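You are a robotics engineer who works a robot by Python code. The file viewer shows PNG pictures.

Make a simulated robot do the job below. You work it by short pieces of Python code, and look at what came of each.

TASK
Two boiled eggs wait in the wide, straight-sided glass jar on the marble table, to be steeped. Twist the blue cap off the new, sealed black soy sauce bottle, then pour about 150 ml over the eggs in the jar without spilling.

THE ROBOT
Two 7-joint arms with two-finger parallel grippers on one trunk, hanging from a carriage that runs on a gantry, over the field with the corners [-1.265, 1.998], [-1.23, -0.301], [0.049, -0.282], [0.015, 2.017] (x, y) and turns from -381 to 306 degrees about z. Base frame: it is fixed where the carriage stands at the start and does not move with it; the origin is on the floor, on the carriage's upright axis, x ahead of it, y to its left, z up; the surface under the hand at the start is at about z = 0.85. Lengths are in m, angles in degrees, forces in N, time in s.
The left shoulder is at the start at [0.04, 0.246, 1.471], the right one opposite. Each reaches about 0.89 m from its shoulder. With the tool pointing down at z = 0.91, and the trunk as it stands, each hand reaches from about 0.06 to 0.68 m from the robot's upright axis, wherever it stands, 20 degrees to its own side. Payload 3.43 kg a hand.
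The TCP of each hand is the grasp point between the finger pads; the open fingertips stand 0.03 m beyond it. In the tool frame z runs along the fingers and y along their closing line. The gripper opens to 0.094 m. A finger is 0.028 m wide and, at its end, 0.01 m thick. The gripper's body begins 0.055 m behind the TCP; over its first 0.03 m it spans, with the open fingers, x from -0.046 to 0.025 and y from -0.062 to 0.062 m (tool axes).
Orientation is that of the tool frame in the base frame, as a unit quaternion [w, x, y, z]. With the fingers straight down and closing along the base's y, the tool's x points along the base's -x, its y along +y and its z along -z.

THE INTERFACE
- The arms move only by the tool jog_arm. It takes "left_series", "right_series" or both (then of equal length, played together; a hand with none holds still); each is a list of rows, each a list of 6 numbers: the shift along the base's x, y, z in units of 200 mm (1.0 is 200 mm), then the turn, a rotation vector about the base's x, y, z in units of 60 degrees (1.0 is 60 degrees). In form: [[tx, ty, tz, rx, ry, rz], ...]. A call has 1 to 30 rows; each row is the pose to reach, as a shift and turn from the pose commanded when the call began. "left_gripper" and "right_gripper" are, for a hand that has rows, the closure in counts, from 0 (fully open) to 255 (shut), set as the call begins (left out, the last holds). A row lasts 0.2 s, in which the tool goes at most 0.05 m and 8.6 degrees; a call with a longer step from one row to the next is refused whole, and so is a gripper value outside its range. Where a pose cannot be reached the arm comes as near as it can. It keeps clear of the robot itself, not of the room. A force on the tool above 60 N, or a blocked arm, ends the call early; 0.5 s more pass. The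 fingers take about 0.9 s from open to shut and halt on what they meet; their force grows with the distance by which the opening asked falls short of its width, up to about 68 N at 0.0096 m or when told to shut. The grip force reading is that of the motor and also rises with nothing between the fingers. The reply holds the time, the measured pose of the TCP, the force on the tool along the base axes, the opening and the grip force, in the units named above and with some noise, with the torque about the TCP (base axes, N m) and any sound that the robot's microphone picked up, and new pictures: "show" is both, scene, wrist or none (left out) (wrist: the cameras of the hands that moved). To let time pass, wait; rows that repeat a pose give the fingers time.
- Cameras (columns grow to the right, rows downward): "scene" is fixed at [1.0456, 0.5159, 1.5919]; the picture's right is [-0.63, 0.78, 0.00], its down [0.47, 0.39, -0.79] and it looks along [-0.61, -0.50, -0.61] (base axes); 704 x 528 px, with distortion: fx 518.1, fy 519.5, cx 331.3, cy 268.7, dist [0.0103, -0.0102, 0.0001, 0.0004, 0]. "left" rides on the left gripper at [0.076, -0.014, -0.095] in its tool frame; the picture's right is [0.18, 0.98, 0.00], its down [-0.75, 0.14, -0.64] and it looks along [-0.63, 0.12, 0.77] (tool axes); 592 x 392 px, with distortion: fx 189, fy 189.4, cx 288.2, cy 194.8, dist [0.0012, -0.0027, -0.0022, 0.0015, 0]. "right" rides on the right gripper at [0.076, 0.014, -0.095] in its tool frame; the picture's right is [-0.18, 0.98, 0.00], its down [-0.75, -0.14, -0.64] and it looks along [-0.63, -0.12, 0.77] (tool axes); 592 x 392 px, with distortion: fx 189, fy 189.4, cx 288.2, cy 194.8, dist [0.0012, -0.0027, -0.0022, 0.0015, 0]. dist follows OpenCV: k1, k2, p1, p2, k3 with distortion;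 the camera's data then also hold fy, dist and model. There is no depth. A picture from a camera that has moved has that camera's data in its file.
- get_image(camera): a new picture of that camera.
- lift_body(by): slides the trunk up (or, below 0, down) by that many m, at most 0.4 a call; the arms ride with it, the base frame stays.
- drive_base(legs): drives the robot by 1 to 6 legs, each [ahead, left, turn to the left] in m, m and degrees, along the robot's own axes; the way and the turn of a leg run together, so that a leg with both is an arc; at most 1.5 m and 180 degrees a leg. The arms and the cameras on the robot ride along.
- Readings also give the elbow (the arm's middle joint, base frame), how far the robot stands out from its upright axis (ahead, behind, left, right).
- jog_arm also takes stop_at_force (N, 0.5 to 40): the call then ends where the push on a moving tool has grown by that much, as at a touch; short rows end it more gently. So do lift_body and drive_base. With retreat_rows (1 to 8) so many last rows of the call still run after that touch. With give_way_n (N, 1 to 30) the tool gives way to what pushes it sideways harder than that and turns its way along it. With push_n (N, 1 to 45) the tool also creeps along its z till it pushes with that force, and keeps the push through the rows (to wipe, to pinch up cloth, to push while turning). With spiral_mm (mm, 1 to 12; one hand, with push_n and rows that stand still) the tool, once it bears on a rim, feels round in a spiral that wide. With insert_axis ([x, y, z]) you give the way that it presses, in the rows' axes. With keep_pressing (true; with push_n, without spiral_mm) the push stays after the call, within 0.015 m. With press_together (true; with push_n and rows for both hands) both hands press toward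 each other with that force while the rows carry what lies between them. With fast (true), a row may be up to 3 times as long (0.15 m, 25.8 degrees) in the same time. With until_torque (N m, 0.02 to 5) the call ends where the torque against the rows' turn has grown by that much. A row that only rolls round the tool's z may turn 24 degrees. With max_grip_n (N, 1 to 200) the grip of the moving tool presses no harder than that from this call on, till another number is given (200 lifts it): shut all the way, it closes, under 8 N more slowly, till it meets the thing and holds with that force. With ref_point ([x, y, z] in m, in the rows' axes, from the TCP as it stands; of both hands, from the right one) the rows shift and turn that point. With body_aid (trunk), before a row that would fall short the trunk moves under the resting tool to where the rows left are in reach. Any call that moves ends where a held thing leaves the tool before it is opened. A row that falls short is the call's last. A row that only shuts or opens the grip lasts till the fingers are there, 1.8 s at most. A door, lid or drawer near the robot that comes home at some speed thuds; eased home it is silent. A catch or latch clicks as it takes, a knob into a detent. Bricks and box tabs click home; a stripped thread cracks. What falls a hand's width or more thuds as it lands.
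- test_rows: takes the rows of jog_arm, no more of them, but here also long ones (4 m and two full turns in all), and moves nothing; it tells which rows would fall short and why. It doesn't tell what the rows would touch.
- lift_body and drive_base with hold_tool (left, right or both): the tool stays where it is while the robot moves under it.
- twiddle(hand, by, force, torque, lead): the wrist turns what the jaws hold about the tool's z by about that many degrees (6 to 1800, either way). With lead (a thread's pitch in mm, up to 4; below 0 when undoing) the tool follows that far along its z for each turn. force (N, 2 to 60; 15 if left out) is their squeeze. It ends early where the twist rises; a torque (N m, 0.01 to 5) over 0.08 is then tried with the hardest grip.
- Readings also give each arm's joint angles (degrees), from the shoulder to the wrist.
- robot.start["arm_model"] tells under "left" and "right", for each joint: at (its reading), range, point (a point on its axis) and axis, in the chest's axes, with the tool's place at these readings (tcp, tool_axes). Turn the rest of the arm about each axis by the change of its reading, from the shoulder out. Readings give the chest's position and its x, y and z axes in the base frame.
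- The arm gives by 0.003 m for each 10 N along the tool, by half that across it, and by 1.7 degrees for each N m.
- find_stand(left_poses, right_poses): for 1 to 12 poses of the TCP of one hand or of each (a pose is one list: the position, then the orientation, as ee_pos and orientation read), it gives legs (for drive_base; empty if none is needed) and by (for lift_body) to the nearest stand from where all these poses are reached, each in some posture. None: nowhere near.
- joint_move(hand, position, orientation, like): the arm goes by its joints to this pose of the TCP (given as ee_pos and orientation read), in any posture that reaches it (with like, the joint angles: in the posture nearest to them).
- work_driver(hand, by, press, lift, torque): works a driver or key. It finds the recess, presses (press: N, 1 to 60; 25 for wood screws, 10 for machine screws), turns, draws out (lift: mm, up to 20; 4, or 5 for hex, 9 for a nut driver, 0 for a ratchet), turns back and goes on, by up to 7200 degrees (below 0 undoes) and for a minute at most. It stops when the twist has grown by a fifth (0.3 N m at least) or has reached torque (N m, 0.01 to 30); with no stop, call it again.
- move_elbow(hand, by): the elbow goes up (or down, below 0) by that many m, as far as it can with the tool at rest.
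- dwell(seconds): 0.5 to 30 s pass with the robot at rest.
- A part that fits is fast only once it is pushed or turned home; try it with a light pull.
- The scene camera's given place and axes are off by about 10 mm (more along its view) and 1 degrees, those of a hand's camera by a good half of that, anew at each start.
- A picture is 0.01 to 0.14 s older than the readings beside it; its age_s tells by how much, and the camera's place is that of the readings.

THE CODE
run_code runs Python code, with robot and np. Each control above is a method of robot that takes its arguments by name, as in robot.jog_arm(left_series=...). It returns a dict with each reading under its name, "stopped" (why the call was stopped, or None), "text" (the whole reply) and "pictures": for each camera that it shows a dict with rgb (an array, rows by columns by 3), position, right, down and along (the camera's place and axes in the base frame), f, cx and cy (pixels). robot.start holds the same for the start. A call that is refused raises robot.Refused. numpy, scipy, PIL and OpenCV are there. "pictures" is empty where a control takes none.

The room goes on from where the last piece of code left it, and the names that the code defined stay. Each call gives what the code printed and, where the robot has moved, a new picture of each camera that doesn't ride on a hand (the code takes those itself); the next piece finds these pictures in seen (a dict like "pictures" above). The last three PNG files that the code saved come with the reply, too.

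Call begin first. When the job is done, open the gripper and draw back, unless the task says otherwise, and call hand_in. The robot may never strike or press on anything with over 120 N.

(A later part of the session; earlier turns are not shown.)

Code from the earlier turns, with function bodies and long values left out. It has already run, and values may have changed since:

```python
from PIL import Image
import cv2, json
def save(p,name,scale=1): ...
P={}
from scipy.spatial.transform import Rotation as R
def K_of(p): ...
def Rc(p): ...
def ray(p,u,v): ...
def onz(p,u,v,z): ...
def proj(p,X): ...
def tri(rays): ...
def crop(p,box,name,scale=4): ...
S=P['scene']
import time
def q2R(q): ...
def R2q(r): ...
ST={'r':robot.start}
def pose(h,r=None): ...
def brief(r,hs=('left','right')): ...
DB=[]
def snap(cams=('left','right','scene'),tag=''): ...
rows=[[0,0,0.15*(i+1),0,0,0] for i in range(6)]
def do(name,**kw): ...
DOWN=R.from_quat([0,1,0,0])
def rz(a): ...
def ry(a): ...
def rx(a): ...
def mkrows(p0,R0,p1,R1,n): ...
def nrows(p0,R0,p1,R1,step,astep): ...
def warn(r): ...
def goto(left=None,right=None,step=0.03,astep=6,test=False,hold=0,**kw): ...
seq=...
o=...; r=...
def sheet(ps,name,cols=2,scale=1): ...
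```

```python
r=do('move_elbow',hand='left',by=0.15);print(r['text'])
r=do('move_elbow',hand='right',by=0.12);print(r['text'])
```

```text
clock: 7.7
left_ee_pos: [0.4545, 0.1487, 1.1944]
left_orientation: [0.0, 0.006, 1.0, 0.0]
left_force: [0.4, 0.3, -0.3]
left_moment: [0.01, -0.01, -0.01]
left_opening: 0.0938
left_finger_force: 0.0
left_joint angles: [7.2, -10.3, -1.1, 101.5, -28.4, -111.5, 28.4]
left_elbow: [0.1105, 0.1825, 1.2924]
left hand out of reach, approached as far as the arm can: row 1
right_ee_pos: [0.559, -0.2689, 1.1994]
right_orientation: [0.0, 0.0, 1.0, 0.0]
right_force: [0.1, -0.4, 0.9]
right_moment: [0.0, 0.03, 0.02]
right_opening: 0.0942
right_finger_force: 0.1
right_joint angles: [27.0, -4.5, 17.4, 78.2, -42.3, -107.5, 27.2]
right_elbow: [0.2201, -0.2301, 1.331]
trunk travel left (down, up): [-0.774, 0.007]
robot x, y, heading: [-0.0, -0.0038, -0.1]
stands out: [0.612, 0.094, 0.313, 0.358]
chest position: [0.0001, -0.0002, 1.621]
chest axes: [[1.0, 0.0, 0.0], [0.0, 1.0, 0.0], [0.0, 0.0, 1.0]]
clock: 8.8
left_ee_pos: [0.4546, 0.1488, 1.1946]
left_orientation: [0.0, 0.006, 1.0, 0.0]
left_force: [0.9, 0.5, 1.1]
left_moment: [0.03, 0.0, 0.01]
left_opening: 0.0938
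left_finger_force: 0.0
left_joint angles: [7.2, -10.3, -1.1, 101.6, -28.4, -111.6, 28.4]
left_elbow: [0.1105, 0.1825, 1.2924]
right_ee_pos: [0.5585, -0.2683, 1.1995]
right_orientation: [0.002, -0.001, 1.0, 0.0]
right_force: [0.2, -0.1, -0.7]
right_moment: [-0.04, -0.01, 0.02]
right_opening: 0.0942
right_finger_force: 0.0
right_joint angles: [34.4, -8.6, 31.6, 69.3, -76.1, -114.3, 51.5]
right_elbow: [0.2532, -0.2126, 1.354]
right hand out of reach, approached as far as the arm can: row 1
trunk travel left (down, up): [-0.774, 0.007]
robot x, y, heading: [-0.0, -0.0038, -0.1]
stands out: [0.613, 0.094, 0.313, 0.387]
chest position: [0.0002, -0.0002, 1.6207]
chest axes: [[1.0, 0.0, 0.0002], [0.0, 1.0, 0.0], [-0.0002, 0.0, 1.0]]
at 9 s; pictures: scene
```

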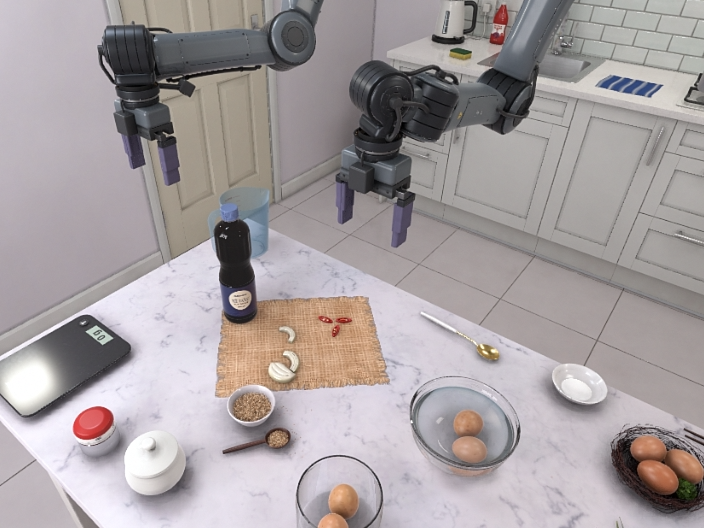

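```python
from scipy.optimize import least_squares
AM=robot.start['arm_model']
def fk(h,q,chest=None,pts=False):
    m=AM[h]; T=np.eye(4); out=[]
    for i in range(7):
        a=np.array(m['axis'][i],float);a/=np.linalg.norm(a);p=np.array(m['point'][i])
        out.append(T[:3,:3]@p+T[:3,3])
        Ri=R.from_rotvec(a*np.radians(q[i]-m['at'][i])).as_matrix()
        Ti=np.eye(4);Ti[:3,:3]=Ri;Ti[:3,3]=p-Ri@p;T=T@Ti
    pos=T[:3,:3]@np.array(m['tcp'])+T[:3,3]; Rm=T[:3,:3]@np.array(m['tool_axes']).T
    if chest is None: chest=(np.array(ST['r']['chest position']),np.array(ST['r']['chest axes']).T)
    c,C=chest
    if pts: return c+C@pos,R.from_matrix(C@Rm),[c+C@o for o in out]
    return c+C@pos,R.from_matrix(C@Rm)
for h in ['left','right']:
    p,Rm=fk(h,ST['r'][h+'_joint angles']);print(p,R2q(Rm),pose(h))
def ik(h,pos,Rm,q0,chest=None,w=0.002,qref=None):
    lo,hi=np.array(AM[h]['range']).T; qref=np.array(q0 if qref is None else qref,float)
    def f(q):
        p,r=fk(h,q,chest); return np.r_[(p-pos)*1000,(r*Rm.inv()).as_rotvec(degrees=True)*3,w*(q-qref)]
    s=least_squares(f,np.clip(q0,lo+.01,hi-.01),bounds=(lo,hi),max_nfev=60)
    return s.x,np.linalg.norm(s.fun[:6])
def margin(h,q):
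    lo,hi=np.array(AM[h]['range']).T; return np.minimum(q-lo,hi-q)
def ikall(h,pos,Rm,chest=None,n=12,seed=0):
    rng=np.random.default_rng(seed);lo,hi=np.array(AM[h]['range']).T;out=[]
    for i in range(n):
        q0=lo+(hi-lo)*(0.15+0.7*rng.random(7)); q,e=ik(h,np.array(pos),Rm,q0,chest)
        if e<2: out.append(q)
    out.sort(key=lambda q:-margin(h,q).min())
    return out
t=time.time()
for q in ikall('left',[0.5,0.2,1.17],DOWN): print(q.round(0),margin('left',q).min().round(0),fk('left',q,pts=True)[2][3])
print(time.time()-t)
```

```text
[0.4542 0.1488 1.195 ] [-0.0006141211397922322, 0.006269441669019585, 0.9999801535524948, 9.724974658682241e-05] (array([0.4546, 0.1488, 1.1946]), Rotation.from_matrix(array([[-0.9999,  0.012 ,  0.    ],
                            [ 0.012 ,  0.9999,  0.    ],
                            [ 0.    ,  0.    , -1.    ]])))
[ 0.5594 -0.2681  1.2   ] [0.001591770423876708, -0.000615653693459723, 0.9999984948048213, 0.0003124508586331874] (array([ 0.5585, -0.2683,  1.1995]), Rotation.from_matrix(array([[-1.   , -0.002,  0.004],
                            [-0.002,  1.   ,  0.   ],
                            [-0.004, -0.   , -1.   ]])))
[  77.   33. -103.   84.  -69.   -9.  141.] 15.0 [0.3322 0.4031 1.5442]
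[  13.   -4.   -1.   92.  -12. -105.   14.] 10.0 [0.1451 0.2246 1.2977]
[  21.    9.  -29.   86.   62. -110.  -35.] 5.0 [0.1856 0.2853 1.3156]
[  22.   10.  -31.   85.   66. -111.  -37.] 4.0 [0.1906 0.2886 1.3185]
[ 59.  32. -73.  80. -84. -26. 132.] 0.0 [0.3029 0.4018 1.4707]
[ 59.  32. -73.  80. -84. -26. 132.] 0.0 [0.3029 0.4018 1.4707]
[ 59.  32. -73.  80. -84. -26. 132.] 0.0 [0.3029 0.4018 1.4707]
1.2608473300933838
at 9 s; pictures: none, as the robot has not moved
```

```python
n0=len(DB)
seq=[(([0.47,0.18,1.12],ry(-12)*DOWN),([0.50,-0.30,1.19],ry(-20)*DOWN)),
     (([0.52,0.26,1.09],rz(-35)*DOWN),([0.42,-0.28,1.19],rz(30)*ry(-15)*DOWN)),
     (([0.58,0.24,1.09],rz(35)*DOWN),([0.46,-0.28,1.18],rz(65)*ry(-10)*DOWN)),
     (([0.52,0.08,1.09],rz(-70)*DOWN),([0.40,-0.22,1.19],ry(-15)*DOWN)),
    ]
for a,b in seq:
    r=goto(a,b);brief(r);o=snap()
sheet([p for p in DB[n0:] if p['cam']!='scene'],'s.png')
```

```text
t 10.2 stopped None
  left [0.4684, 0.1797, 1.1195] [0.104, 0.004, 0.995, 0.0] F [1.0, -0.7, 1.0] M [0.02, 0.0, -0.02] op 0.0938 0.1 J [2.2, 2.8, -6.6, 96.9, -28.6, -86.4, 35.0] elb [0.0823, 0.2603, 1.2843]
  right [0.5016, -0.2975, 1.1906] [0.172, 0.001, 0.985, -0.001] F [0.2, 0.2, 0.0] M [0.01, 0.01, 0.02] op 0.0942 0.0 J [10.9, -3.8, 24.4, 99.6, -71.2, -89.9, 46.7] elb [0.1314, -0.235, 1.2929]
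t 13.8 stopped None
  left [0.5208, 0.2598, 1.0905] [0.0, 0.302, 0.953, -0.003] F [0.2, -0.2, -0.6] M [0.04, 0.02, -0.01] op 0.0938 0.0 J [19.2, 2.5, 8.5, 70.7, -47.0, -90.3, 3.0] elb [0.1808, 0.2655, 1.3121]
  right [0.418, -0.282, 1.1905] [0.124, -0.257, 0.958, 0.036] F [-1.2, 0.2, 0.3] M [-0.01, 0.01, 0.02] op 0.0942 0.1 J [-4.3, -9.8, 12.9, 116.4, 12.2, -99.7, -56.4] elb [0.0447, -0.1958, 1.2842]
t 16.6 stopped None
  left [0.5805, 0.2403, 1.0907] [-0.001, -0.305, 0.952, 0.004] F [-0.8, -0.7, 0.3] M [0.0, -0.01, 0.0] op 0.0938 0.1 J [27.2, 0.6, -0.5, 59.4, -7.2, -86.8, 42.9] elb [0.2232, 0.2485, 1.3334]
  right [0.4593, -0.2784, 1.1798] [0.073, -0.535, 0.841, 0.046] F [-0.3, -0.7, 0.3] M [0.0, 0.02, -0.02] op 0.0942 0.1 J [6.3, -8.6, 15.8, 103.6, -0.6, -105.6, -79.6] elb [0.1081, -0.2029, 1.2913]
t 20.7 stopped None
  left [0.5207, 0.082, 1.0898] [-0.002, 0.575, 0.818, 0.001] F [0.4, -0.7, -0.4] M [-0.02, -0.01, 0.02] op 0.0938 0.1 J [26.1, -3.1, -14.8, 61.2, -52.1, -85.5, -3.5] elb [0.2178, 0.2217, 1.3321]
  right [0.4004, -0.2214, 1.1896] [0.133, -0.002, 0.991, -0.002] F [-0.1, 0.4, 0.0] M [0.0, 0.02, -0.01] op 0.0942 0.1 J [-9.4, 10.2, -15.6, 120.6, 27.1, -94.8, -8.9] elb [0.0173, -0.2975, 1.2865]
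at 21 s; pictures: scene, s.png
```

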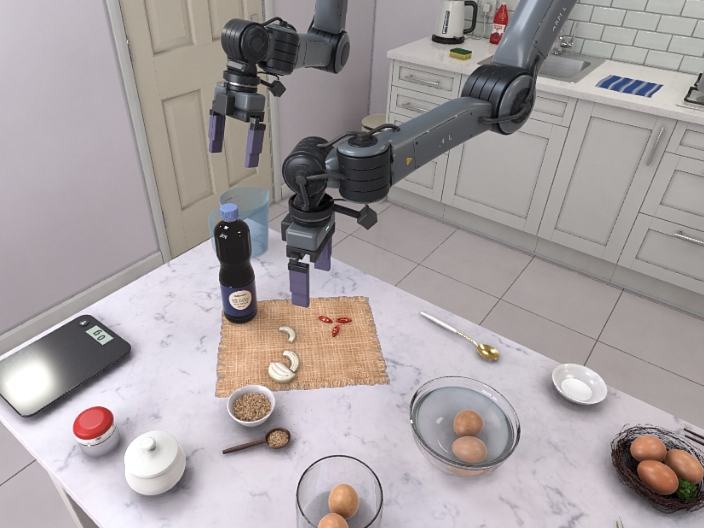

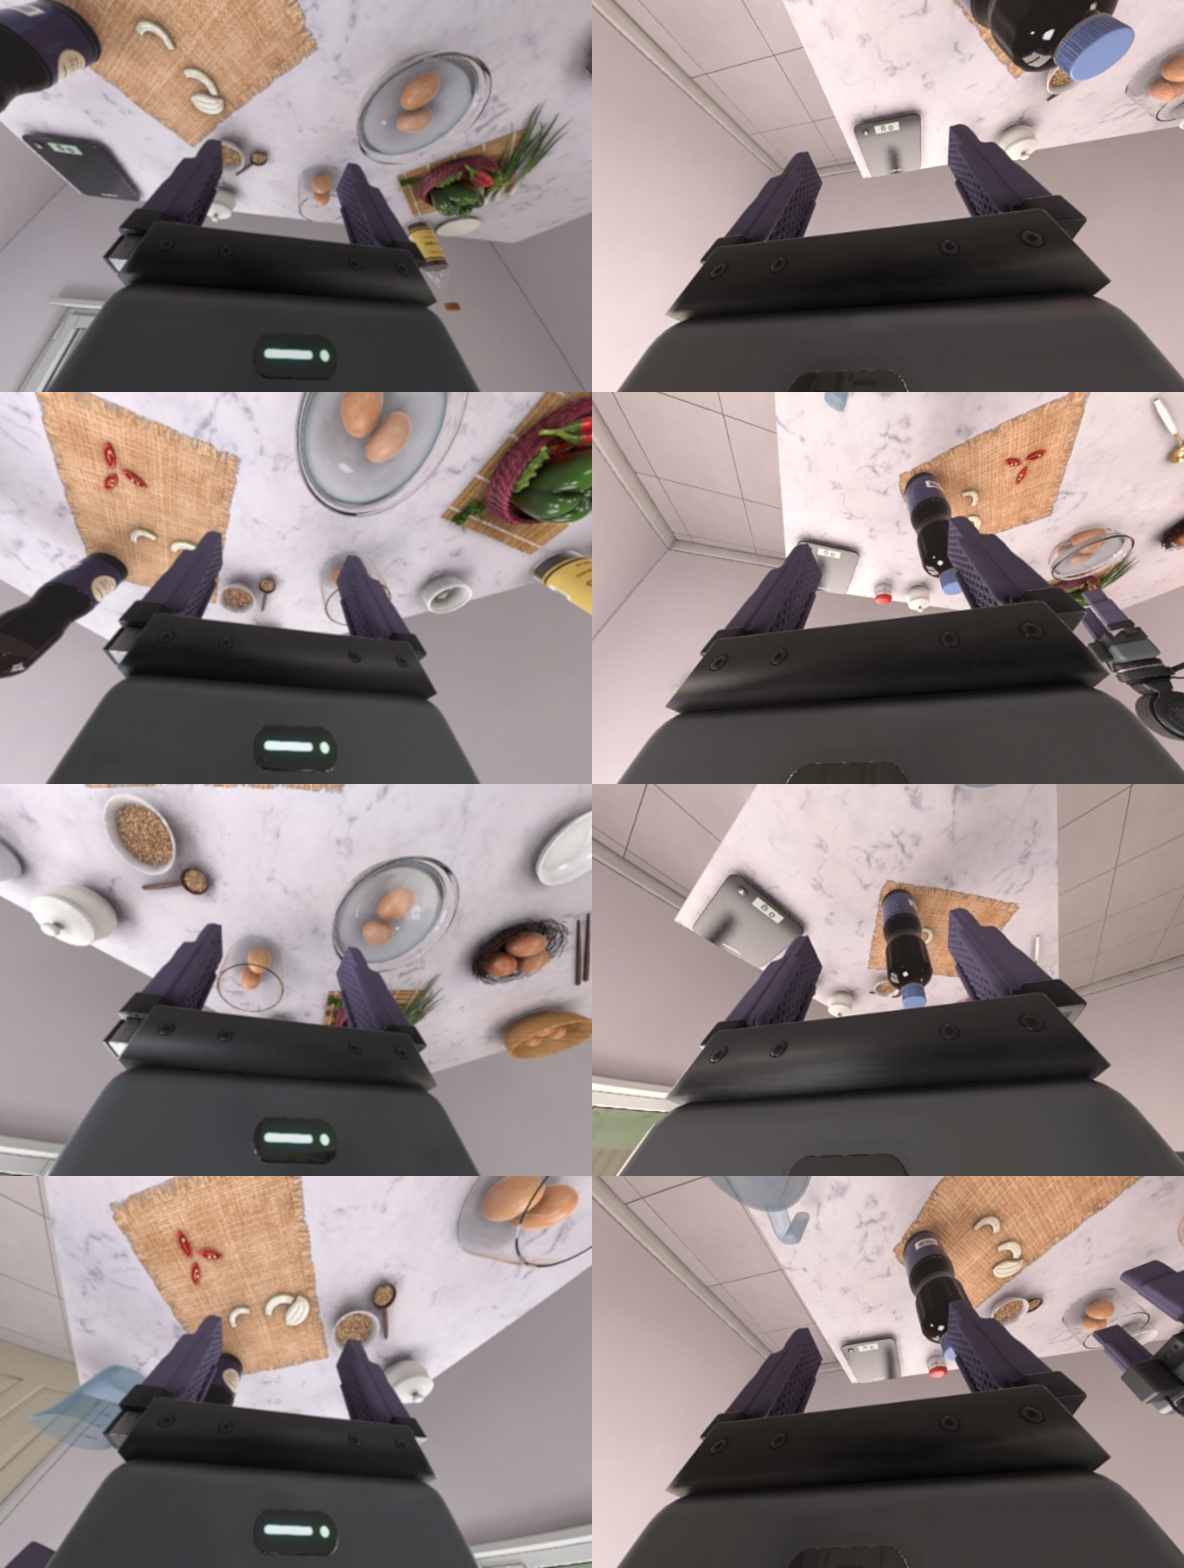

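```python
CAL={'left':np.zeros(6),'right':np.zeros(6),'scene':np.zeros(6)}; ZT=0.85
def cal(p,C=None):
    C=C or CAL; c=C[p['cam']]; M=Rc(p); q=dict(p)
    q['position']=np.array(p['position'])+M@c[:3]
    M2=M@R.from_rotvec(c[3:]).as_matrix(); q['right'],q['down'],q['along']=M2.T
    return q
def pj(p,X):
    Xc=(np.atleast_2d(X)-np.array(p['position']))@Rc(p); z=Xc[:,2]
    x=Xc[:,0]/z;y=Xc[:,1]/z;r2=x*x+y*y;k1,k2,p1,p2,k3=p['dist']
    f=1+k1*r2+k2*r2*r2
    xd=x*f+2*p1*x*y+p2*(r2+2*x*x); yd=y*f+p1*(r2+2*y*y)+2*p2*x*y
    uv=np.c_[p['f']*xd+p['cx'],p['fy']*yd+p['cy']]
    uv[(z<=0.01)|(r2>4.5)]=-1e4
    return uv
def rays(p,uv):
    n=cv2.undistortPoints(np.array(uv,float).reshape(-1,1,2),K_of(p),np.array(p['dist'],float))[:,0]
    d=np.c_[n,np.ones(len(n))]@Rc(p).T; return np.array(p['position']),d
def onplane(p,uv,z):
    o,d=rays(p,uv); return o+d*((z-o[2])/d[:,2])[:,None]
X0,X1,Y0,Y1,RES=0.2,1.05,-0.5,0.8,0.0015
gx,gy=np.meshgrid(np.arange(X0,X1,RES),np.arange(Y0,Y1,RES),indexing='ij')
MASK={}
m=np.full((392,592),255,np.uint8);cv2.fillPoly(m,[np.array([(0,392),(40,392),(100,255),(118,205),(175,155),(205,135),(226,136),(226,180),(210,222),(345,238),(332,185),(345,158),(365,160),(430,245),(440,310),(490,392)])],0);MASK['left']=m
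m=np.full((392,592),255,np.uint8);cv2.fillPoly(m,[np.array([(20,392),(68,312),(105,245),(170,175),(205,147),(222,147),(234,185),(218,232),(372,210),(352,165),(353,120),(378,120),(410,140),(500,215),(525,285),(592,380),(592,392)])],0);MASK['right']=m
MASK['scene']=np.full((528,704),255,np.uint8)
def ortho(p,z):
    uv=pj(p,np.c_[gx.ravel(),gy.ravel(),np.full(gx.size,z)]).astype(np.float32)
    mx=uv[:,0].reshape(gx.shape);my=uv[:,1].reshape(gx.shape)
    return cv2.remap(p['rgb'],mx,my,cv2.INTER_CUBIC),cv2.remap(MASK[p['cam']],mx,my,cv2.INTER_NEAREST)
for p in DB: print(p['idx'],p['cam'],np.round(p['position'],3),end=' | ')
use=[p for p in DB if p['cam']!='scene' and (p['idx']<12 or p['idx']>=n0)]+[DB[11]]
print([(p['idx'],p['cam']) for p in use])
O=[ortho(cal(p),ZT) for p in use]
sheet([{'rgb':O[i][0]} for i in [2,6,7,10,11,-1]],'s.png',2,0.9)
```

```text
0 left [0.365 0.129 1.094] | 1 right [ 0.485 -0.253  1.093] | 2 scene [1.046 0.516 1.592] | 3 left [0.364 0.13  1.145] | 4 right [ 0.485 -0.253  1.144] | 5 scene [1.046 0.516 1.592] | 6 left [0.364 0.128 1.215] | 7 right [ 0.484 -0.253  1.213] | 8 scene [1.046 0.516 1.592] | 9 left [0.364 0.129 1.294] | 10 right [ 0.484 -0.253  1.293] | 11 scene [1.046 0.516 1.592] | 12 left [0.365 0.129 1.294] | 13 right [ 0.484 -0.253  1.293] | 14 scene [1.046 0.516 1.592] | 15 left [0.364 0.13  1.293] | 16 right [ 0.484 -0.253  1.293] | 17 scene [1.046 0.516 1.592] | 18 left [0.376 0.133 1.291] | 19 right [ 0.484 -0.253  1.293] | 20 scene [1.046 0.516 1.592] | 21 left [0.377 0.135 1.289] | 22 right [ 0.484 -0.252  1.294] | 23 scene [1.046 0.516 1.592] | 24 left [0.375 0.166 1.196] | 25 right [ 0.397 -0.283  1.254] | 26 scene [1.046 0.516 1.592] | 27 left [0.452 0.292 1.185] | 28 right [ 0.328 -0.319  1.262] | 29 scene [1.046 0.516 1.592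] | 30 left [0.526 0.184 1.185] | 31 right [ 0.407 -0.355  1.26 ] | 32 scene [1.046 0.516 1.592] | 33 left [0.479 0.147 1.184] | 34 right [ 0.303 -0.203  1.26 ] | 35 scene [1.046 0.516 1.592] | [(0, 'left'), (1, 'right'), (3, 'left'), (4, 'right'), (6, 'left'), (7, 'right'), (9, 'left'), (10, 'right'), (24, 'left'), (25, 'right'), (27, 'left'), (28, 'right'), (30, 'left'), (31, 'right'), (33, 'left'), (34, 'right'), (11, 'scene')]
at 21 s; pictures: s.png
```

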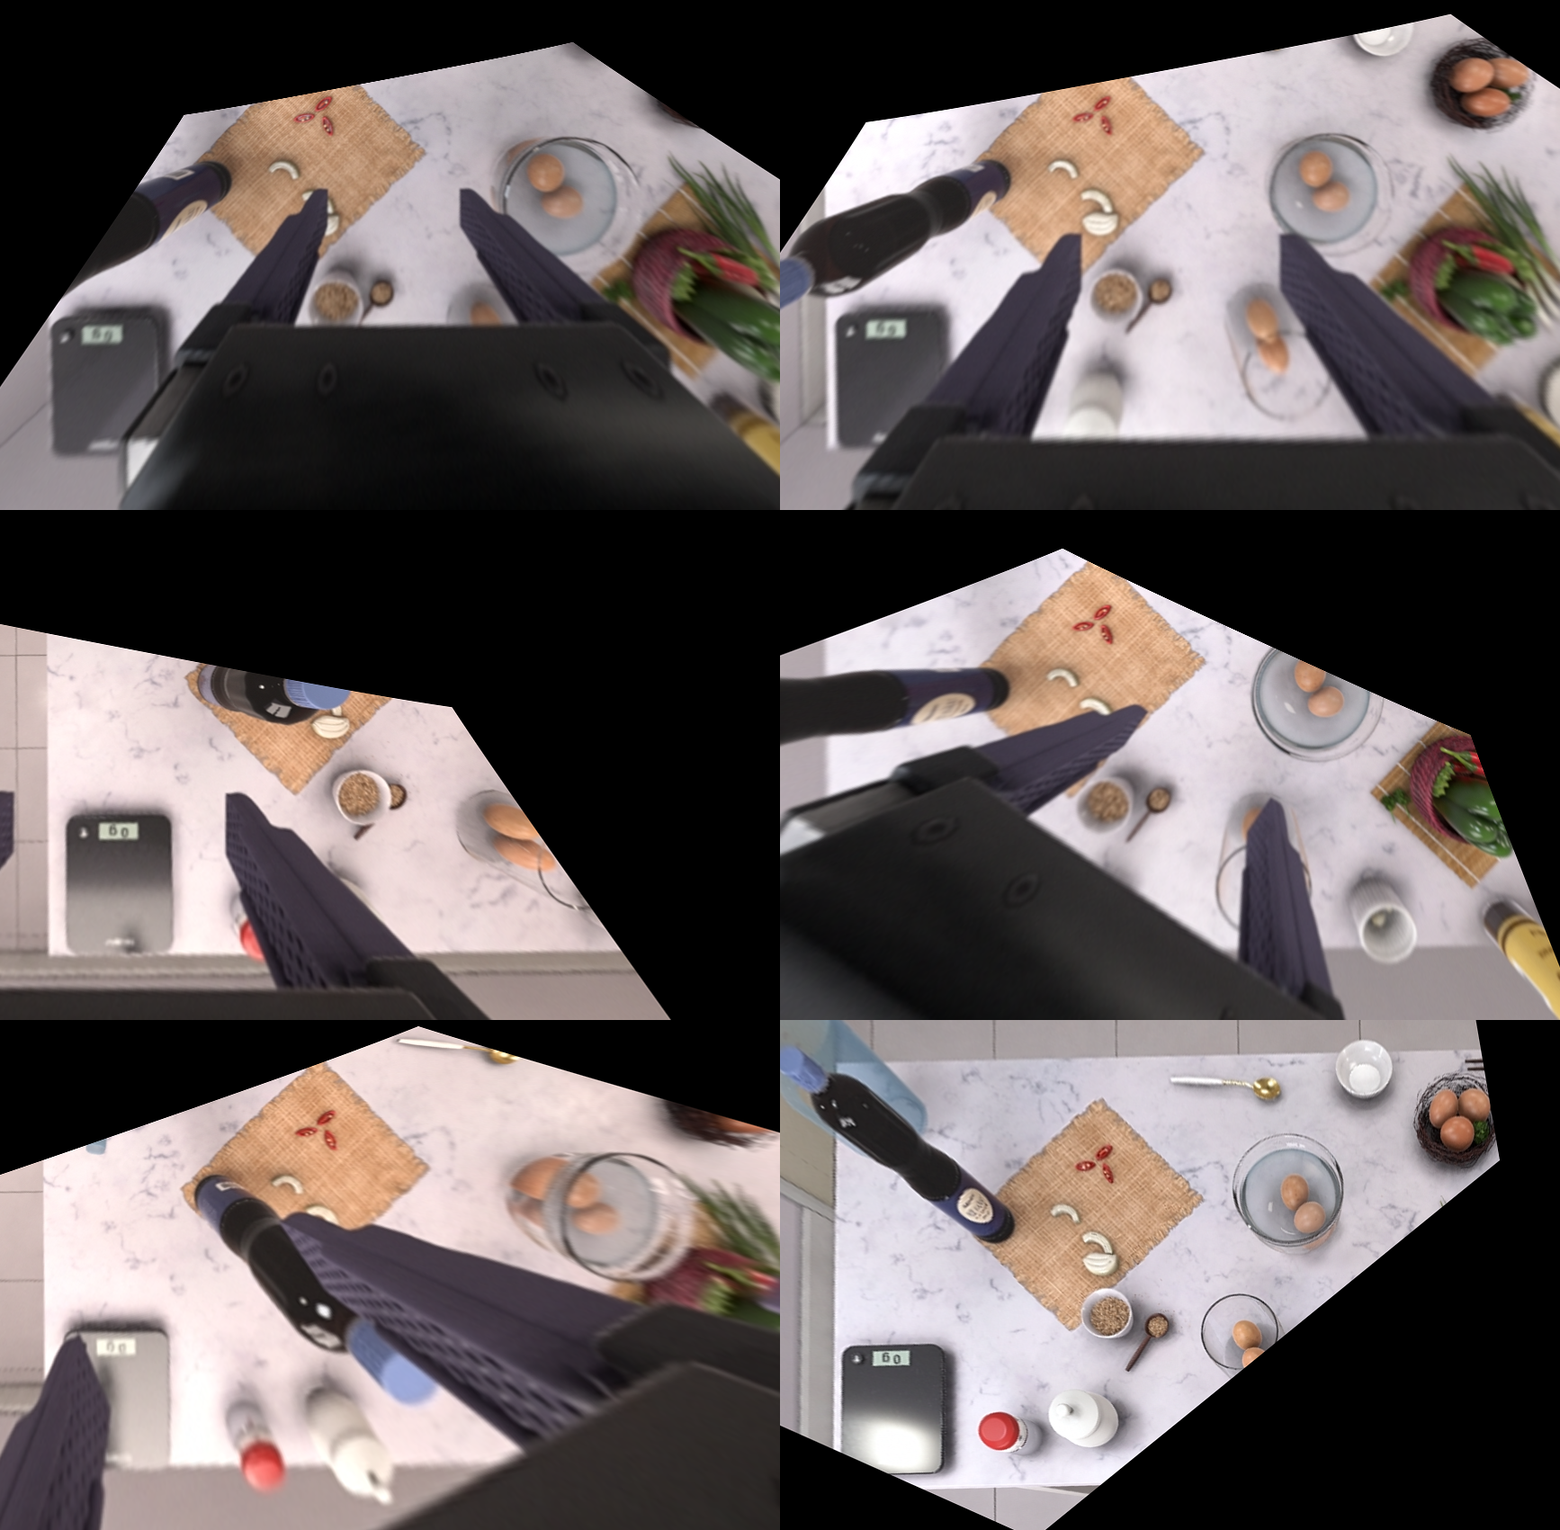

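```python
def prep(o):
    im,m=o; g=cv2.cvtColor(im,cv2.COLOR_RGB2GRAY).astype(np.float32)
    ok=(m>0)&(cv2.GaussianBlur(g,(0,0),1)>70)&(gx>0.26)&(gx<0.93)&(gy>-0.41)
    bp=cv2.GaussianBlur(g,(0,0),1.3)-cv2.GaussianBlur(g,(0,0),6)
    return bp,ok
def match(use,z,srch,half=18,thr=0.7):
    PP=[prep(ortho(cal(p),z)) for p in use]; cu=[cal(p) for p in use]
    E=[cv2.erode(ok.astype(np.uint8),np.ones((2*half+7,2*half+7),np.uint8),borderValue=0)>0 for bp,ok in PP]
    M=[]
    for i in range(len(use)):
        bp=PP[i][0]
        pts=cv2.goodFeaturesToTrack(bp,45,0.002,22,mask=E[i].astype(np.uint8),blockSize=15)
        if pts is None: continue
        for c,r_ in pts[:,0].astype(int):
            T=bp[r_-half:r_+half+1,c-half:c+half+1]
            for j in range(len(use)):
                if j==i or not E[j][r_,c]: continue
                r0,c0=r_-half-srch,c-half-srch
                if r0<0 or c0<0 or r_+half+srch>=bp.shape[0] or c+half+srch>=bp.shape[1]: continue
                W=PP[j][0][r0:r_+half+srch+1,c0:c+half+srch+1]
                s=cv2.matchTemplate(W,T,cv2.TM_CCOEFF_NORMED);_,mx,_,(a,b)=cv2.minMaxLoc(s)
                if mx<thr or a in(0,2*srch) or b in(0,2*srch): continue
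                da=0.5*(s[b,a-1]-s[b,a+1])/(s[b,a-1]-2*mx+s[b,a+1]);db=0.5*(s[b-1,a]-s[b+1,a])/(s[b-1,a]-2*mx+s[b+1,a])
                A=[X0+r_*RES,Y0+c*RES,z];B=[X0+(r_+b+db-srch)*RES,Y0+(c+a+da-srch)*RES,z]
                M.append((i,j,*pj(cu[i],A)[0],*pj(cu[j],B)[0]))
    return np.array(M)
def solve(use,M,fs):
    global CAL,ZT
    I=M[:,0].astype(int);J=M[:,1].astype(int)
    def unpack(x): return {'left':x[:6],'right':x[6:12],'scene':x[12:18]},x[18]
    def res(x):
        C,z=unpack(x);A=np.zeros((len(M),3));B=A.copy()
        for k,p in enumerate(use):
            q=cal(p,C)
            if (I==k).any():A[I==k]=onplane(q,M[I==k,2:4],z)
            if (J==k).any():B[J==k]=onplane(q,M[J==k,4:6],z)
        return (A-B)[:,:2]*1000
    sig=np.r_[[.006]*3,[.012]*3,[.006]*3,[.012]*3,[.012]*3,[.02]*3]
    def f(x):
        e=res(x);n=np.linalg.norm(e,axis=1)+1e-9
        w=np.sqrt(fs**2*np.log1p((n/fs)**2))/n
        return np.r_[(e*w[:,None]).ravel(),x[:18]/sig*1.5]
    s=least_squares(f,np.r_[CAL['left'],CAL['right'],CAL['scene'],ZT],x_scale=0.01)
    CAL,ZT=unpack(s.x);e=np.linalg.norm(res(s.x),axis=1)
    print(len(M),'median',np.median(e),'z',ZT)
    for k in CAL: print(k,CAL[k][:3]*1000,np.degrees(CAL[k][3:]))
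    return e
for srch,fs in [(32,4),(10,1.5),(5,1.0)]:
    M=match(use,ZT,srch);e=solve(use,M,fs)
for k,p in enumerate(use):
    s=(M[:,0]==k)|(M[:,1]==k);print(p['idx'],p['cam'],s.sum(),np.median(e[s]).round(2) if s.any() else None)
```

```text
2723 median 1.6364550453318916 z 0.8492894054188581
left [ 4.112  -0.0079 -2.6413] [-0.0974  0.1582  0.1204]
right [ 0.4769  5.2198 13.3324] [ 0.2337  0.1921 -0.3028]
scene [ 18.2674 -22.4785 -10.8593] [ 0.1358  0.7141 -0.1639]
2861 median 1.4303654443914309 z 0.849427168249626
left [ 3.537   0.021  -3.4184] [-0.1421  0.2262  0.1622]
right [-0.2912  5.0684 13.0968] [ 0.2124  0.2628 -0.2471]
scene [ 15.648   -9.2667 -11.7137] [ 0.9187  0.8446 -0.2855]
2638 median 1.3630937184169305 z 0.8494944574368782
left [ 3.3333  0.0997 -3.6571] [-0.1442  0.2496  0.1737]
right [-0.6374  5.1861 13.0304] [ 0.2287  0.3017 -0.2411]
scene [ 15.8496  -9.4179 -11.8475] [ 0.9163  0.833  -0.2853]
0 left 327 1.27
1 right 185 1.09
3 left 364 1.6
4 right 236 0.9
6 left 430 1.49
7 right 351 1.16
9 left 427 1.22
10 right 319 1.41
24 left 339 1.3
25 right 240 1.41
27 left 277 1.38
28 right 415 1.52
30 left 88 1.99
31 right 250 1.04
33 left 323 1.46
34 right 303 2.93
11 scene 402 0.96
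at 21 s; pictures: none, as the robot has not moved
```

```python
def grid(items,name,cols=3,size=480):
    # items: (pic, cx, cy, half, overlay list)
    rows=(len(items)+cols-1)//cols;A=np.zeros((rows*size,cols*size,3),np.uint8)
    for i,it in enumerate(items):
        p,u,v,h=it[:4];s=size/(2*h)
        Mx=np.array([[s,0,-(u-h)*s],[0,s,-(v-h)*s]],float)
        im=cv2.warpAffine(p['rgb'],Mx,(size,size),flags=cv2.INTER_CUBIC)
        if len(it)>5 and it[5]: im=(255*(im/255.)**it[5]).astype(np.uint8)
        for X in (it[4] if len(it)>4 else []):
            uv=pj(p,X)
            for a in uv:
                x,y=(a[0]-(u-h))*s,(a[1]-(v-h))*s
                if 0<=x<size and 0<=y<size: cv2.circle(im,(int(round(x)),int(round(y))),1,(0,255,0),-1)
        cv2.putText(im,f"{p.get('idx')} {p.get('cam')} o=({u-h:.0f},{v-h:.0f}) s={s:.2f}",(4,14),0,0.45,(255,0,0),1)
        A[i//cols*size:(i//cols+1)*size,i%cols*size:(i%cols+1)*size]=im
    Image.fromarray(A).save(name)
def circ(c,r,n=36,Rm=None):
    t=np.linspace(0,2*np.pi,n,endpoint=False);P_=np.c_[r*np.cos(t),r*np.sin(t),0*t]
    if Rm is not None:P_=Rm.apply(P_)
    return np.array(c)+P_
def at(p,X,half,ov=(),g=None):
    u,v=np.round(pj(p,X)[0]);return (p,u,v,half,ov,g)
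cS=cal(DB[11])
X,er=tri([ray(cS,229,206.5),ray(cal(DB[25]),1104-592,53),ray(cal(DB[31]),914-592,1003-784)]);print(X,er)
cap=X
grid([at(cal(DB[i]),cap,h,[circ(cap,0.016,24)]) for i,h in [(11,24),(25,60),(10,60),(9,60),(28,30),(31,30)]],'s.png')
print(onplane(cS,[(339.5,494)],0.98))
J=np.array([0.755,0.285,0.97])
grid([at(cal(DB[i]),J-[0,0,0.04],h) for i,h in [(11,80),(9,48),(24,48),(30,60),(33,80),(27,60)]],'s2.png')
```

```text
[ 0.4961 -0.1412  1.117 ] [np.float64(0.001587684401781175), np.float64(0.0005722113501108447), np.float64(0.0016421593491741779)]
[[0.7468 0.321  0.98  ]]
at 21 s; pictures: s.png, s2.png
```

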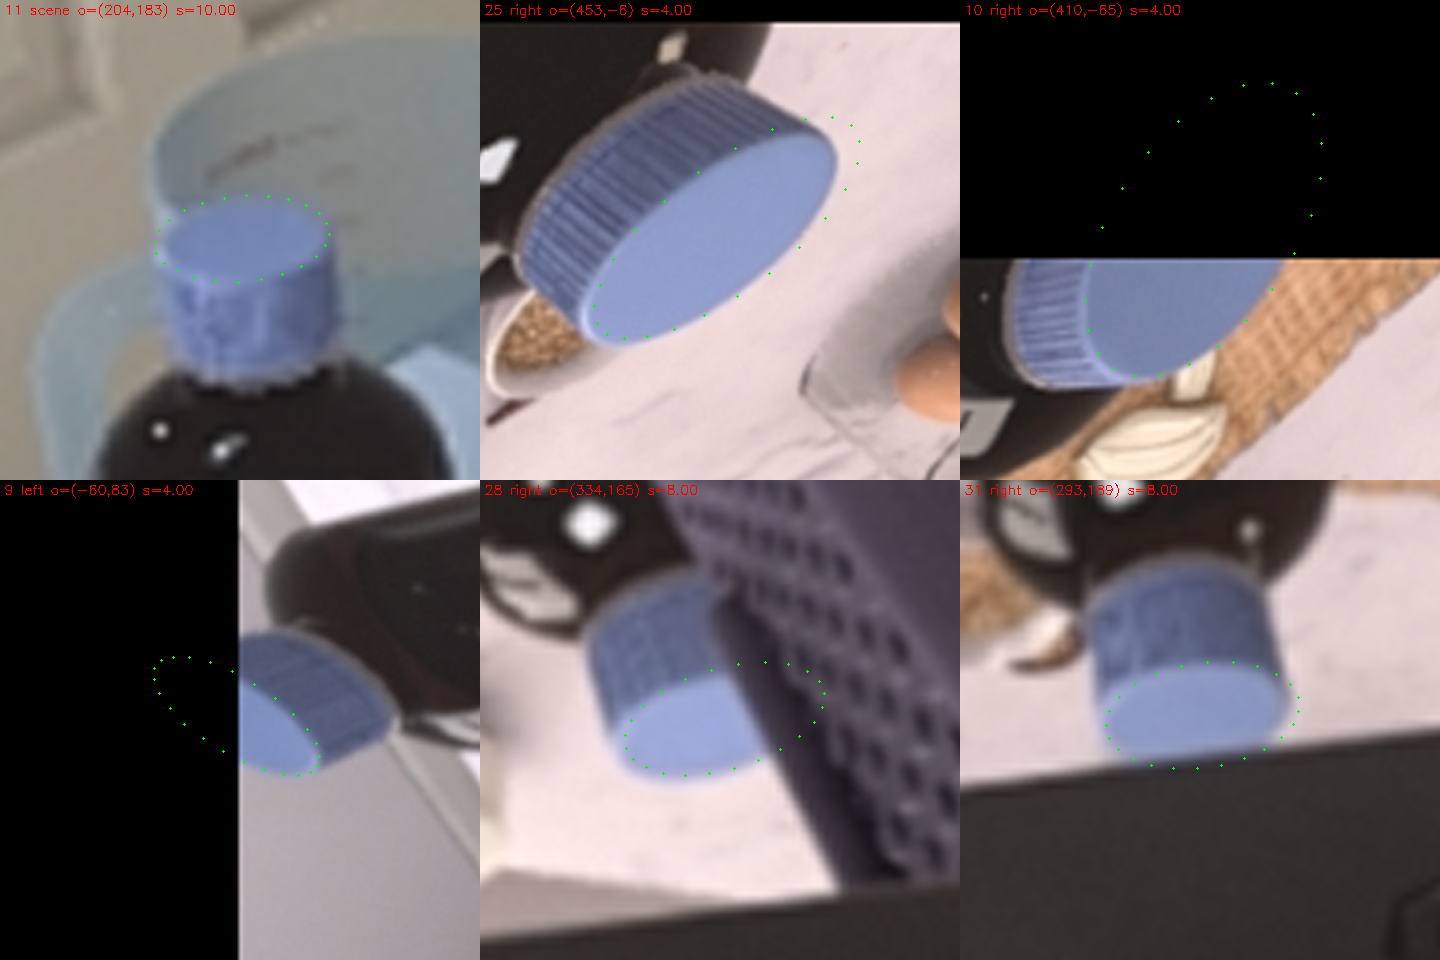

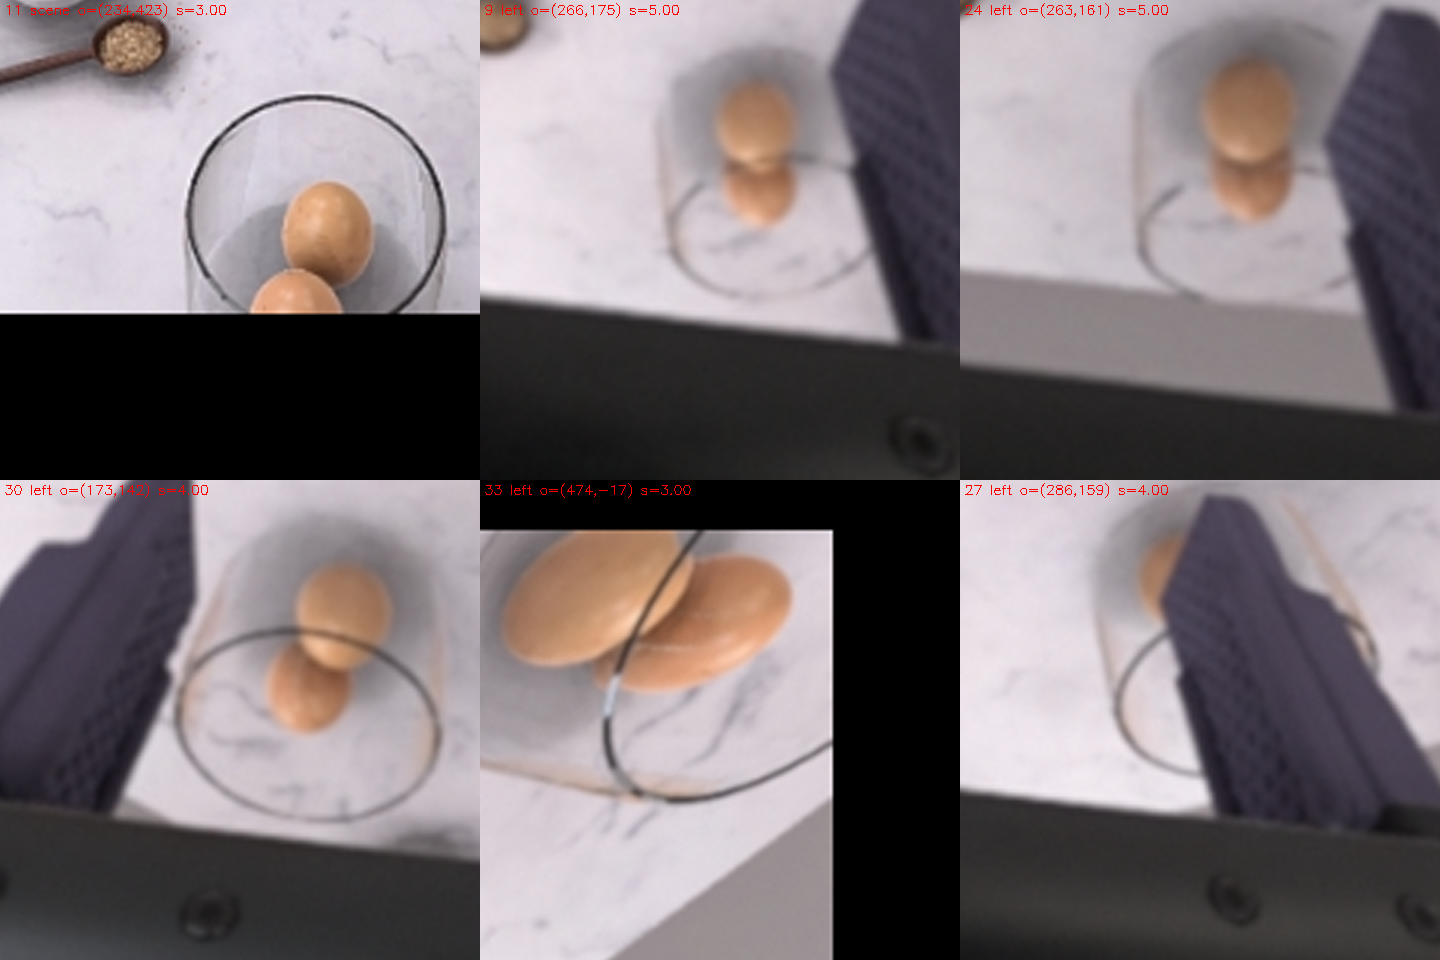

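```python
def fitcirc(obs,x0):
    def f(x):
        out=[]
        for p,uv in obs:
            C=pj(p,circ(x[:3],x[3],720))
            Pn=onplane(p,uv,x[2]);d=Pn-x[:3];d/=np.linalg.norm(d,axis=1)[:,None]
            e=np.linalg.norm(Pn-x[:3],axis=1)-x[3]
            sc=p['f']/np.linalg.norm(Pn-p['position'],axis=1)
            out+=list(e*sc)
        return out
    s=least_squares(f,x0,x_scale=0.01,loss='soft_l1');return s.x,np.round(s.fun,1)
def T(o,s,cell,pts): return [(o[0]+(x-cell[0])/s,o[1]+(y-cell[1])/s) for x,y in pts]
obs=[(cal(DB[11]),T((234,423),3,(0,0),[(315,97),(189,220),(443,220),(225,130),(410,135),(208,277),(405,297)])),
(cal(DB[30]),T((173,142),4,(0,480),[(179,710),(290,630),(438,735),(330,820),(230,788),(400,668)])),
(cal(DB[33]),T((474,-17),3,(480,480),[(700,531),(640,628),(606,730),(680,800),(830,743)])),
(cal(DB[9]),T((266,175),5,(480,0),[(671,235),(770,298),(700,186),(850,168)])),
(cal(DB[27]),T((286,159),4,(960,480),[(1117,705),(1195,773),(1165,630),(1375,660)]))]
jar,e=fitcirc(obs,[0.75,0.32,0.98,0.058]);print(jar,e)
B=np.array([0.4955,-0.1418])
# bottle silhouette from scene: radius by height
def profile(p,B,zs,side):
    o=np.array(p['position']);v=np.r_[B-o[:2],0];v/=np.linalg.norm(v);t=np.array([-v[1],v[0],0])*side
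    return t
def unroll(p,B,z0=0.84,z1=1.13,res=0.0003,w=0.06):
    t=profile(p,B,None,-1);zs=np.arange(z1,z0,-res);ts=np.arange(-w,w,res)
    G=np.r_[B,0]+ts[None,:,None]*t+zs[:,None,None]*np.array([0,0,1.])
    uv=pj(p,G.reshape(-1,3)).astype(np.float32).reshape(len(zs),len(ts),2)
    im=cv2.remap(p['rgb'],uv[...,0],uv[...,1],cv2.INTER_CUBIC);im=(255*(im/255.)**0.7).astype(np.uint8)
    for z in np.arange(0.85,z1,0.02):
        y=int((z1-z)/res);cv2.line(im,(0,y),(25,y),(255,0,0),1);cv2.putText(im,f'{z:.2f}',(26,y+4),0,0.4,(255,0,0),1)
    for tt in (-0.035,0,0.035):
        x=int((tt+w)/res);im[::6,x]=(0,255,0)
    return im
sheet([{'rgb':unroll(cal(DB[i]),B)} for i in (11,9,31,27)],'s.png',4)
```

```text
[0.7283 0.307  0.9445 0.0568] [-0.8  0.2  0.4 -0.2  0.5  0.3 -0.8 -0.4  0.7  0.1 -0.4 -2.1  0.1 -0.3
 -1.  -0.1  0.2  0.5  0.5  0.6  0.2  0.5 -0.   0.4  0.   0.2]
at 21 s; pictures: s.png
```

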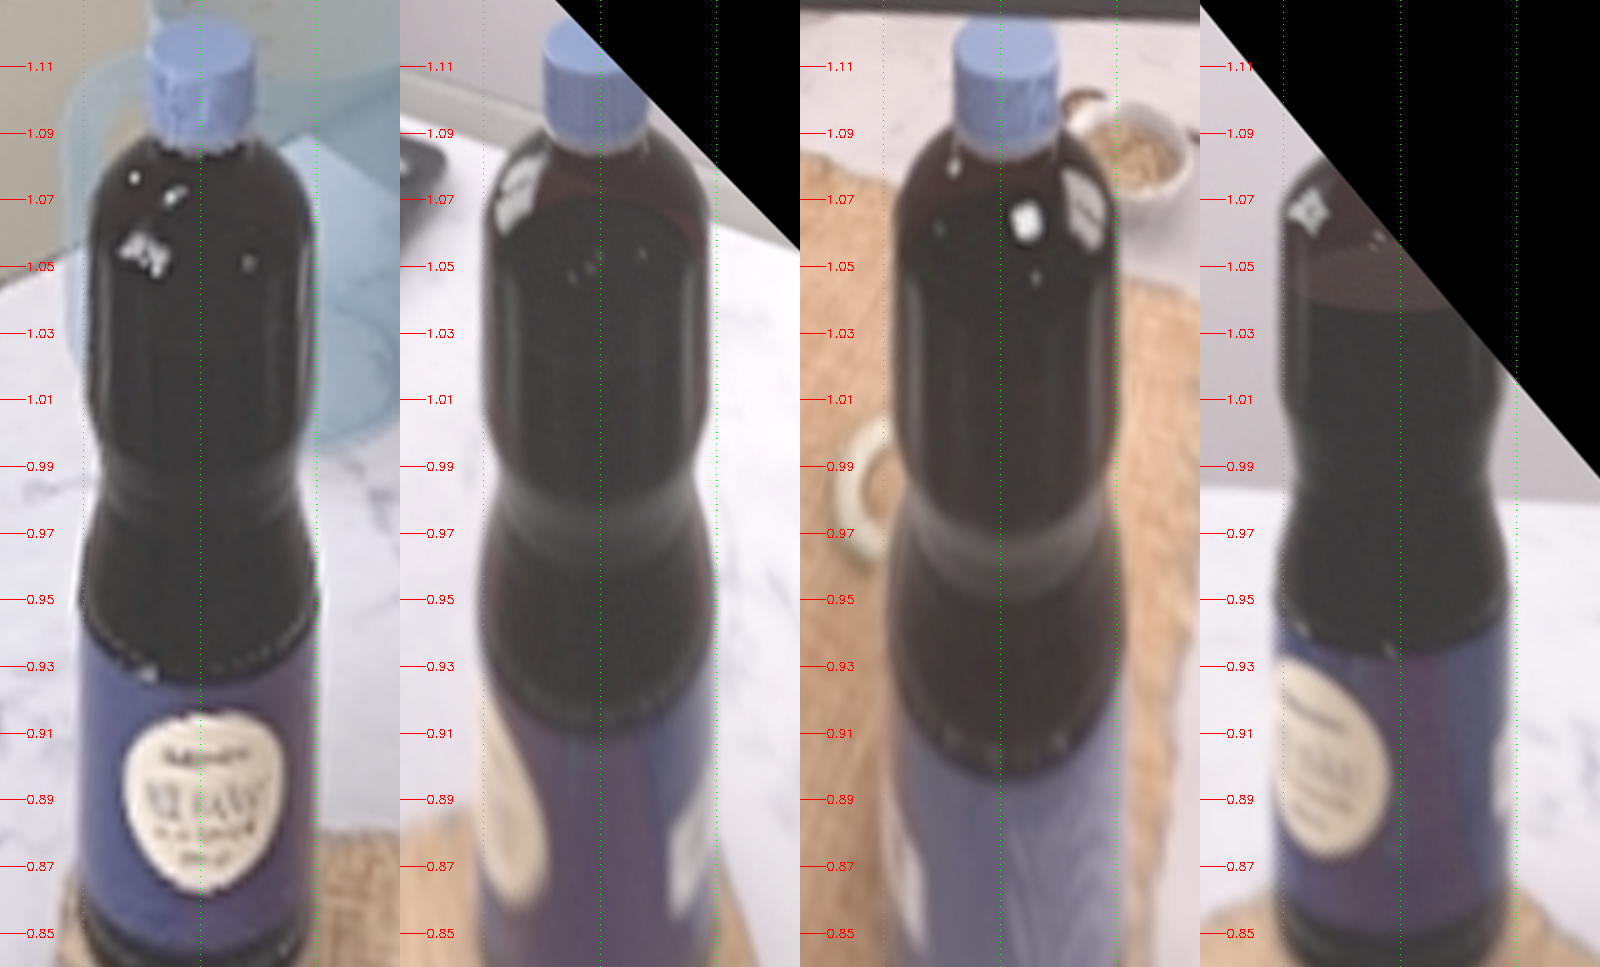

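```python
B=np.array([0.4953,-0.1420])
print('jug base',onplane(cS,[(248,249)],0.85),'jug top',[onplane(cS,[(244,199)],z) for z in (0.97,1.0)])
print('sesame',tri([ray(cS,251,404.5),ray(cal(DB[30]),141,835-784),ray(cal(DB[10]),464,108)]))
print('sugar knob',tri([ray(cS,149,443),ray(cal(DB[30]),45,910-784)]))
print('bowl rim',fitcirc([(cS,[(410,420),(520,425),(457,376.5),(470,469)]),(cal(DB[30]),[(336,146),(458,108),(420,73),(385,187)])],[0.5,0.38,0.92,0.09]))
def side(az,pitch): return rz(az)*ry(-90+pitch)*DOWN
print(side(0,10).as_matrix())
def chest(x,y,z,yaw): return (np.array([x,y,z]),rz(yaw).as_matrix())
for ch in [(0,0,1.58,-25),(0.03,-0.12,1.58,0),(0.03,0,1.58,-15)]:
    print(ch);C=chest(*ch)
    for az in (-30,-45):
        qs=ikall('left',[*B,0.988],side(az,10),C,n=5)
        print(' L',az,[q.round(0) for q in qs[:2]])
    for z in (1.105,1.16):
        qs=ikall('right',[*B,z],rz(90)*DOWN,C,n=6)
        print(' R',z,[q.round(0) for q in qs[:3]])
for s in (1,1,1,3,3,3,10,10,10):
    r=do('dwell',seconds=s);print(s,r['left_force'],r['left_moment'],r['right_force'])
print(r['text'])
```

```text
jug base [[ 0.3132 -0.3095  0.85  ]] jug top [array([[ 0.2822, -0.3415,  0.97  ]]), array([[ 0.3178, -0.3004,  1.    ]])]
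sesame (array([0.6675, 0.0699, 0.8833]), [np.float64(0.0021959871774272595), np.float64(0.002042968760773538), np.float64(0.002004101711103)])
sugar knob (array([0.8357, 0.021 , 0.9176]), [np.float64(0.0028026919910533084), np.float64(0.0028026919910535053)])
bowl rim (array([0.4949, 0.3799, 0.9234, 0.0872]), array([ 0.6, -1.2,  0.4,  0.8, -4.5,  0.5, -0.2,  0.1]))
[[-0.1736  0.      0.9848]
 [ 0.      1.      0.    ]
 [-0.9848  0.     -0.1736]]
(0, 0, 1.58, -25)
 L -30 [array([ 13.,   5., -68.,  45.,  54.,   3.,  44.]), array([  1.,  -3., -31.,  55.,  28.,  21.,  13.])]
 L -45 [array([ 16.,  15., -75.,  52.,  45.,   8.,  48.]), array([  3.,   8., -38.,  58.,  18.,  21.,  18.])]
 R 1.105 [array([ 60., -15., -67.,  31., -76., -40.,  10.]), array([  71.,  -16., -105.,   37.,  -70.,   -3.,   30.]), array([ 31., -17., -25.,  56., -32., -91., -53.])]
 R 1.16 [array([  81.,  -12., -110.,   51.,  -70.,    5.,   41.]), array([  28.,  -19.,  -26.,   67.,  -15., -101.,  -68.]), array([  30.,  -21.,  -19.,   63.,  -41., -101.,  -48.])]
(0.03, -0.12, 1.58, 0)
 L -30 [array([ 16.,   9., -80.,  51.,  43.,  10.,  43.]), array([  3.,   4., -45.,  57.,  15.,  21.,  13.])]
 L -45 [array([ 22.,  14., -87.,  52.,  34.,  18.,  47.]), array([  9.,  11., -52.,  57.,   4.,  25.,  17.])]
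 R 1.105 [array([  85.,    4., -124.,   79.,  -56.,    1.,   77.]), array([  13.,   -9.,  -21.,   84.,  -19., -100.,  -48.]), array([  14.,  -10.,  -18.,   83.,  -29., -101.,  -41.])]
 R 1.16 [array([  94.,    4., -125.,   86.,  -56.,    6.,   82.]), array([  14.,  -10.,  -23.,   91.,  -11., -109.,  -56.]), array([  14.,  -14.,  -16.,   90.,  -27., -110.,  -45.])]
(0.03, 0, 1.58, -15)
 L -30 [array([ 14.,  -2., -72.,  40.,  50.,   7.,  42.]), array([ 10.,  -3., -62.,  43.,  45.,  13.,  33.])]
 L -45 [array([ 18.,   8., -79.,  48.,  41.,  11.,  44.]), array([ 10.,   6., -60.,  52.,  27.,  18.,  28.])]
 R 1.105 [array([  85.,    1., -126.,   73.,  -54.,    5.,   61.]), array([ 17., -10., -21.,  79., -18., -99., -64.]), array([ 18., -11., -16.,  77., -34., -99., -52.])]
 R 1.16 [array([  94.,    2., -127.,   81.,  -54.,    9.,   66.]), array([  17.,  -12.,  -20.,   86.,  -16., -107.,  -67.]), array([  18.,  -14.,  -15.,   85.,  -28., -108.,  -59.])]
1 [-0.4, -0.4, -1.0] [0.0, 0.01, -0.02] [-0.2, 0.1, -0.3]
1 [-0.3, 0.0, 0.4] [0.02, 0.01, 0.01] [1.3, -0.1, -0.2]
1 [0.8, -0.5, 0.1] [-0.01, -0.03, 0.0] [0.7, 0.0, 0.3]
3 [1.6, -0.2, 0.2] [0.01, -0.02, -0.01] [0.5, 0.0, 0.7]
3 [-0.9, 0.0, -1.0] [-0.01, 0.0, 0.02] [-0.3, 0.5, 0.5]
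3 [0.1, -0.6, -0.3] [-0.01, 0.05, 0.02] [0.2, 0.7, 0.0]
10 [-0.4, 1.0, 0.9] [-0.01, 0.03, 0.03] [0.0, 0.9, -0.8]
10 [-0.4, -0.9, -0.5] [0.05, 0.01, 0.02] [0.2, 0.2, -0.1]
10 [-0.2, 0.3, -0.2] [0.0, -0.01, 0.0] [-0.6, 0.4, 0.0]
clock: 62.7
left_ee_pos: [0.5206, 0.0823, 1.0897]
left_orientation: [-0.002, 0.574, 0.819, 0.001]
left_force: [-0.2, 0.3, -0.2]
left_mean force: [0.0, 0.02, -0.09]
left_moment: [0.0, -0.01, 0.0]
left_opening: 0.0938
left_finger_force: 0.1
left_joint angles: [26.1, -3.1, -14.8, 61.2, -52.0, -85.5, -3.4]
left_elbow: [0.2178, 0.2217, 1.3321]
right_ee_pos: [0.4004, -0.2214, 1.1896]
right_orientation: [0.133, -0.003, 0.991, -0.003]
right_force: [-0.6, 0.4, 0.0]
right_mean force: [0.06, 0.09, 0.01]
right_moment: [0.01, 0.0, 0.01]
right_opening: 0.0942
right_finger_force: 0.1
right_joint angles: [-9.4, 10.0, -15.5, 120.6, 27.1, -94.9, -9.1]
right_elbow: [0.0147, -0.2966, 1.2858]
trunk travel left (down, up): [-0.774, 0.007]
robot x, y, heading: [-0.0, -0.0038, -0.1]
stands out: [0.583, 0.094, 0.306, 0.361]
chest position: [-0.0009, -0.0003, 1.6218]
chest axes: [[1.0, 0.0, 0.0], [0.0, 1.0, 0.0], [0.0, 0.0, 1.0]]
at 63 s; pictures: scene
```

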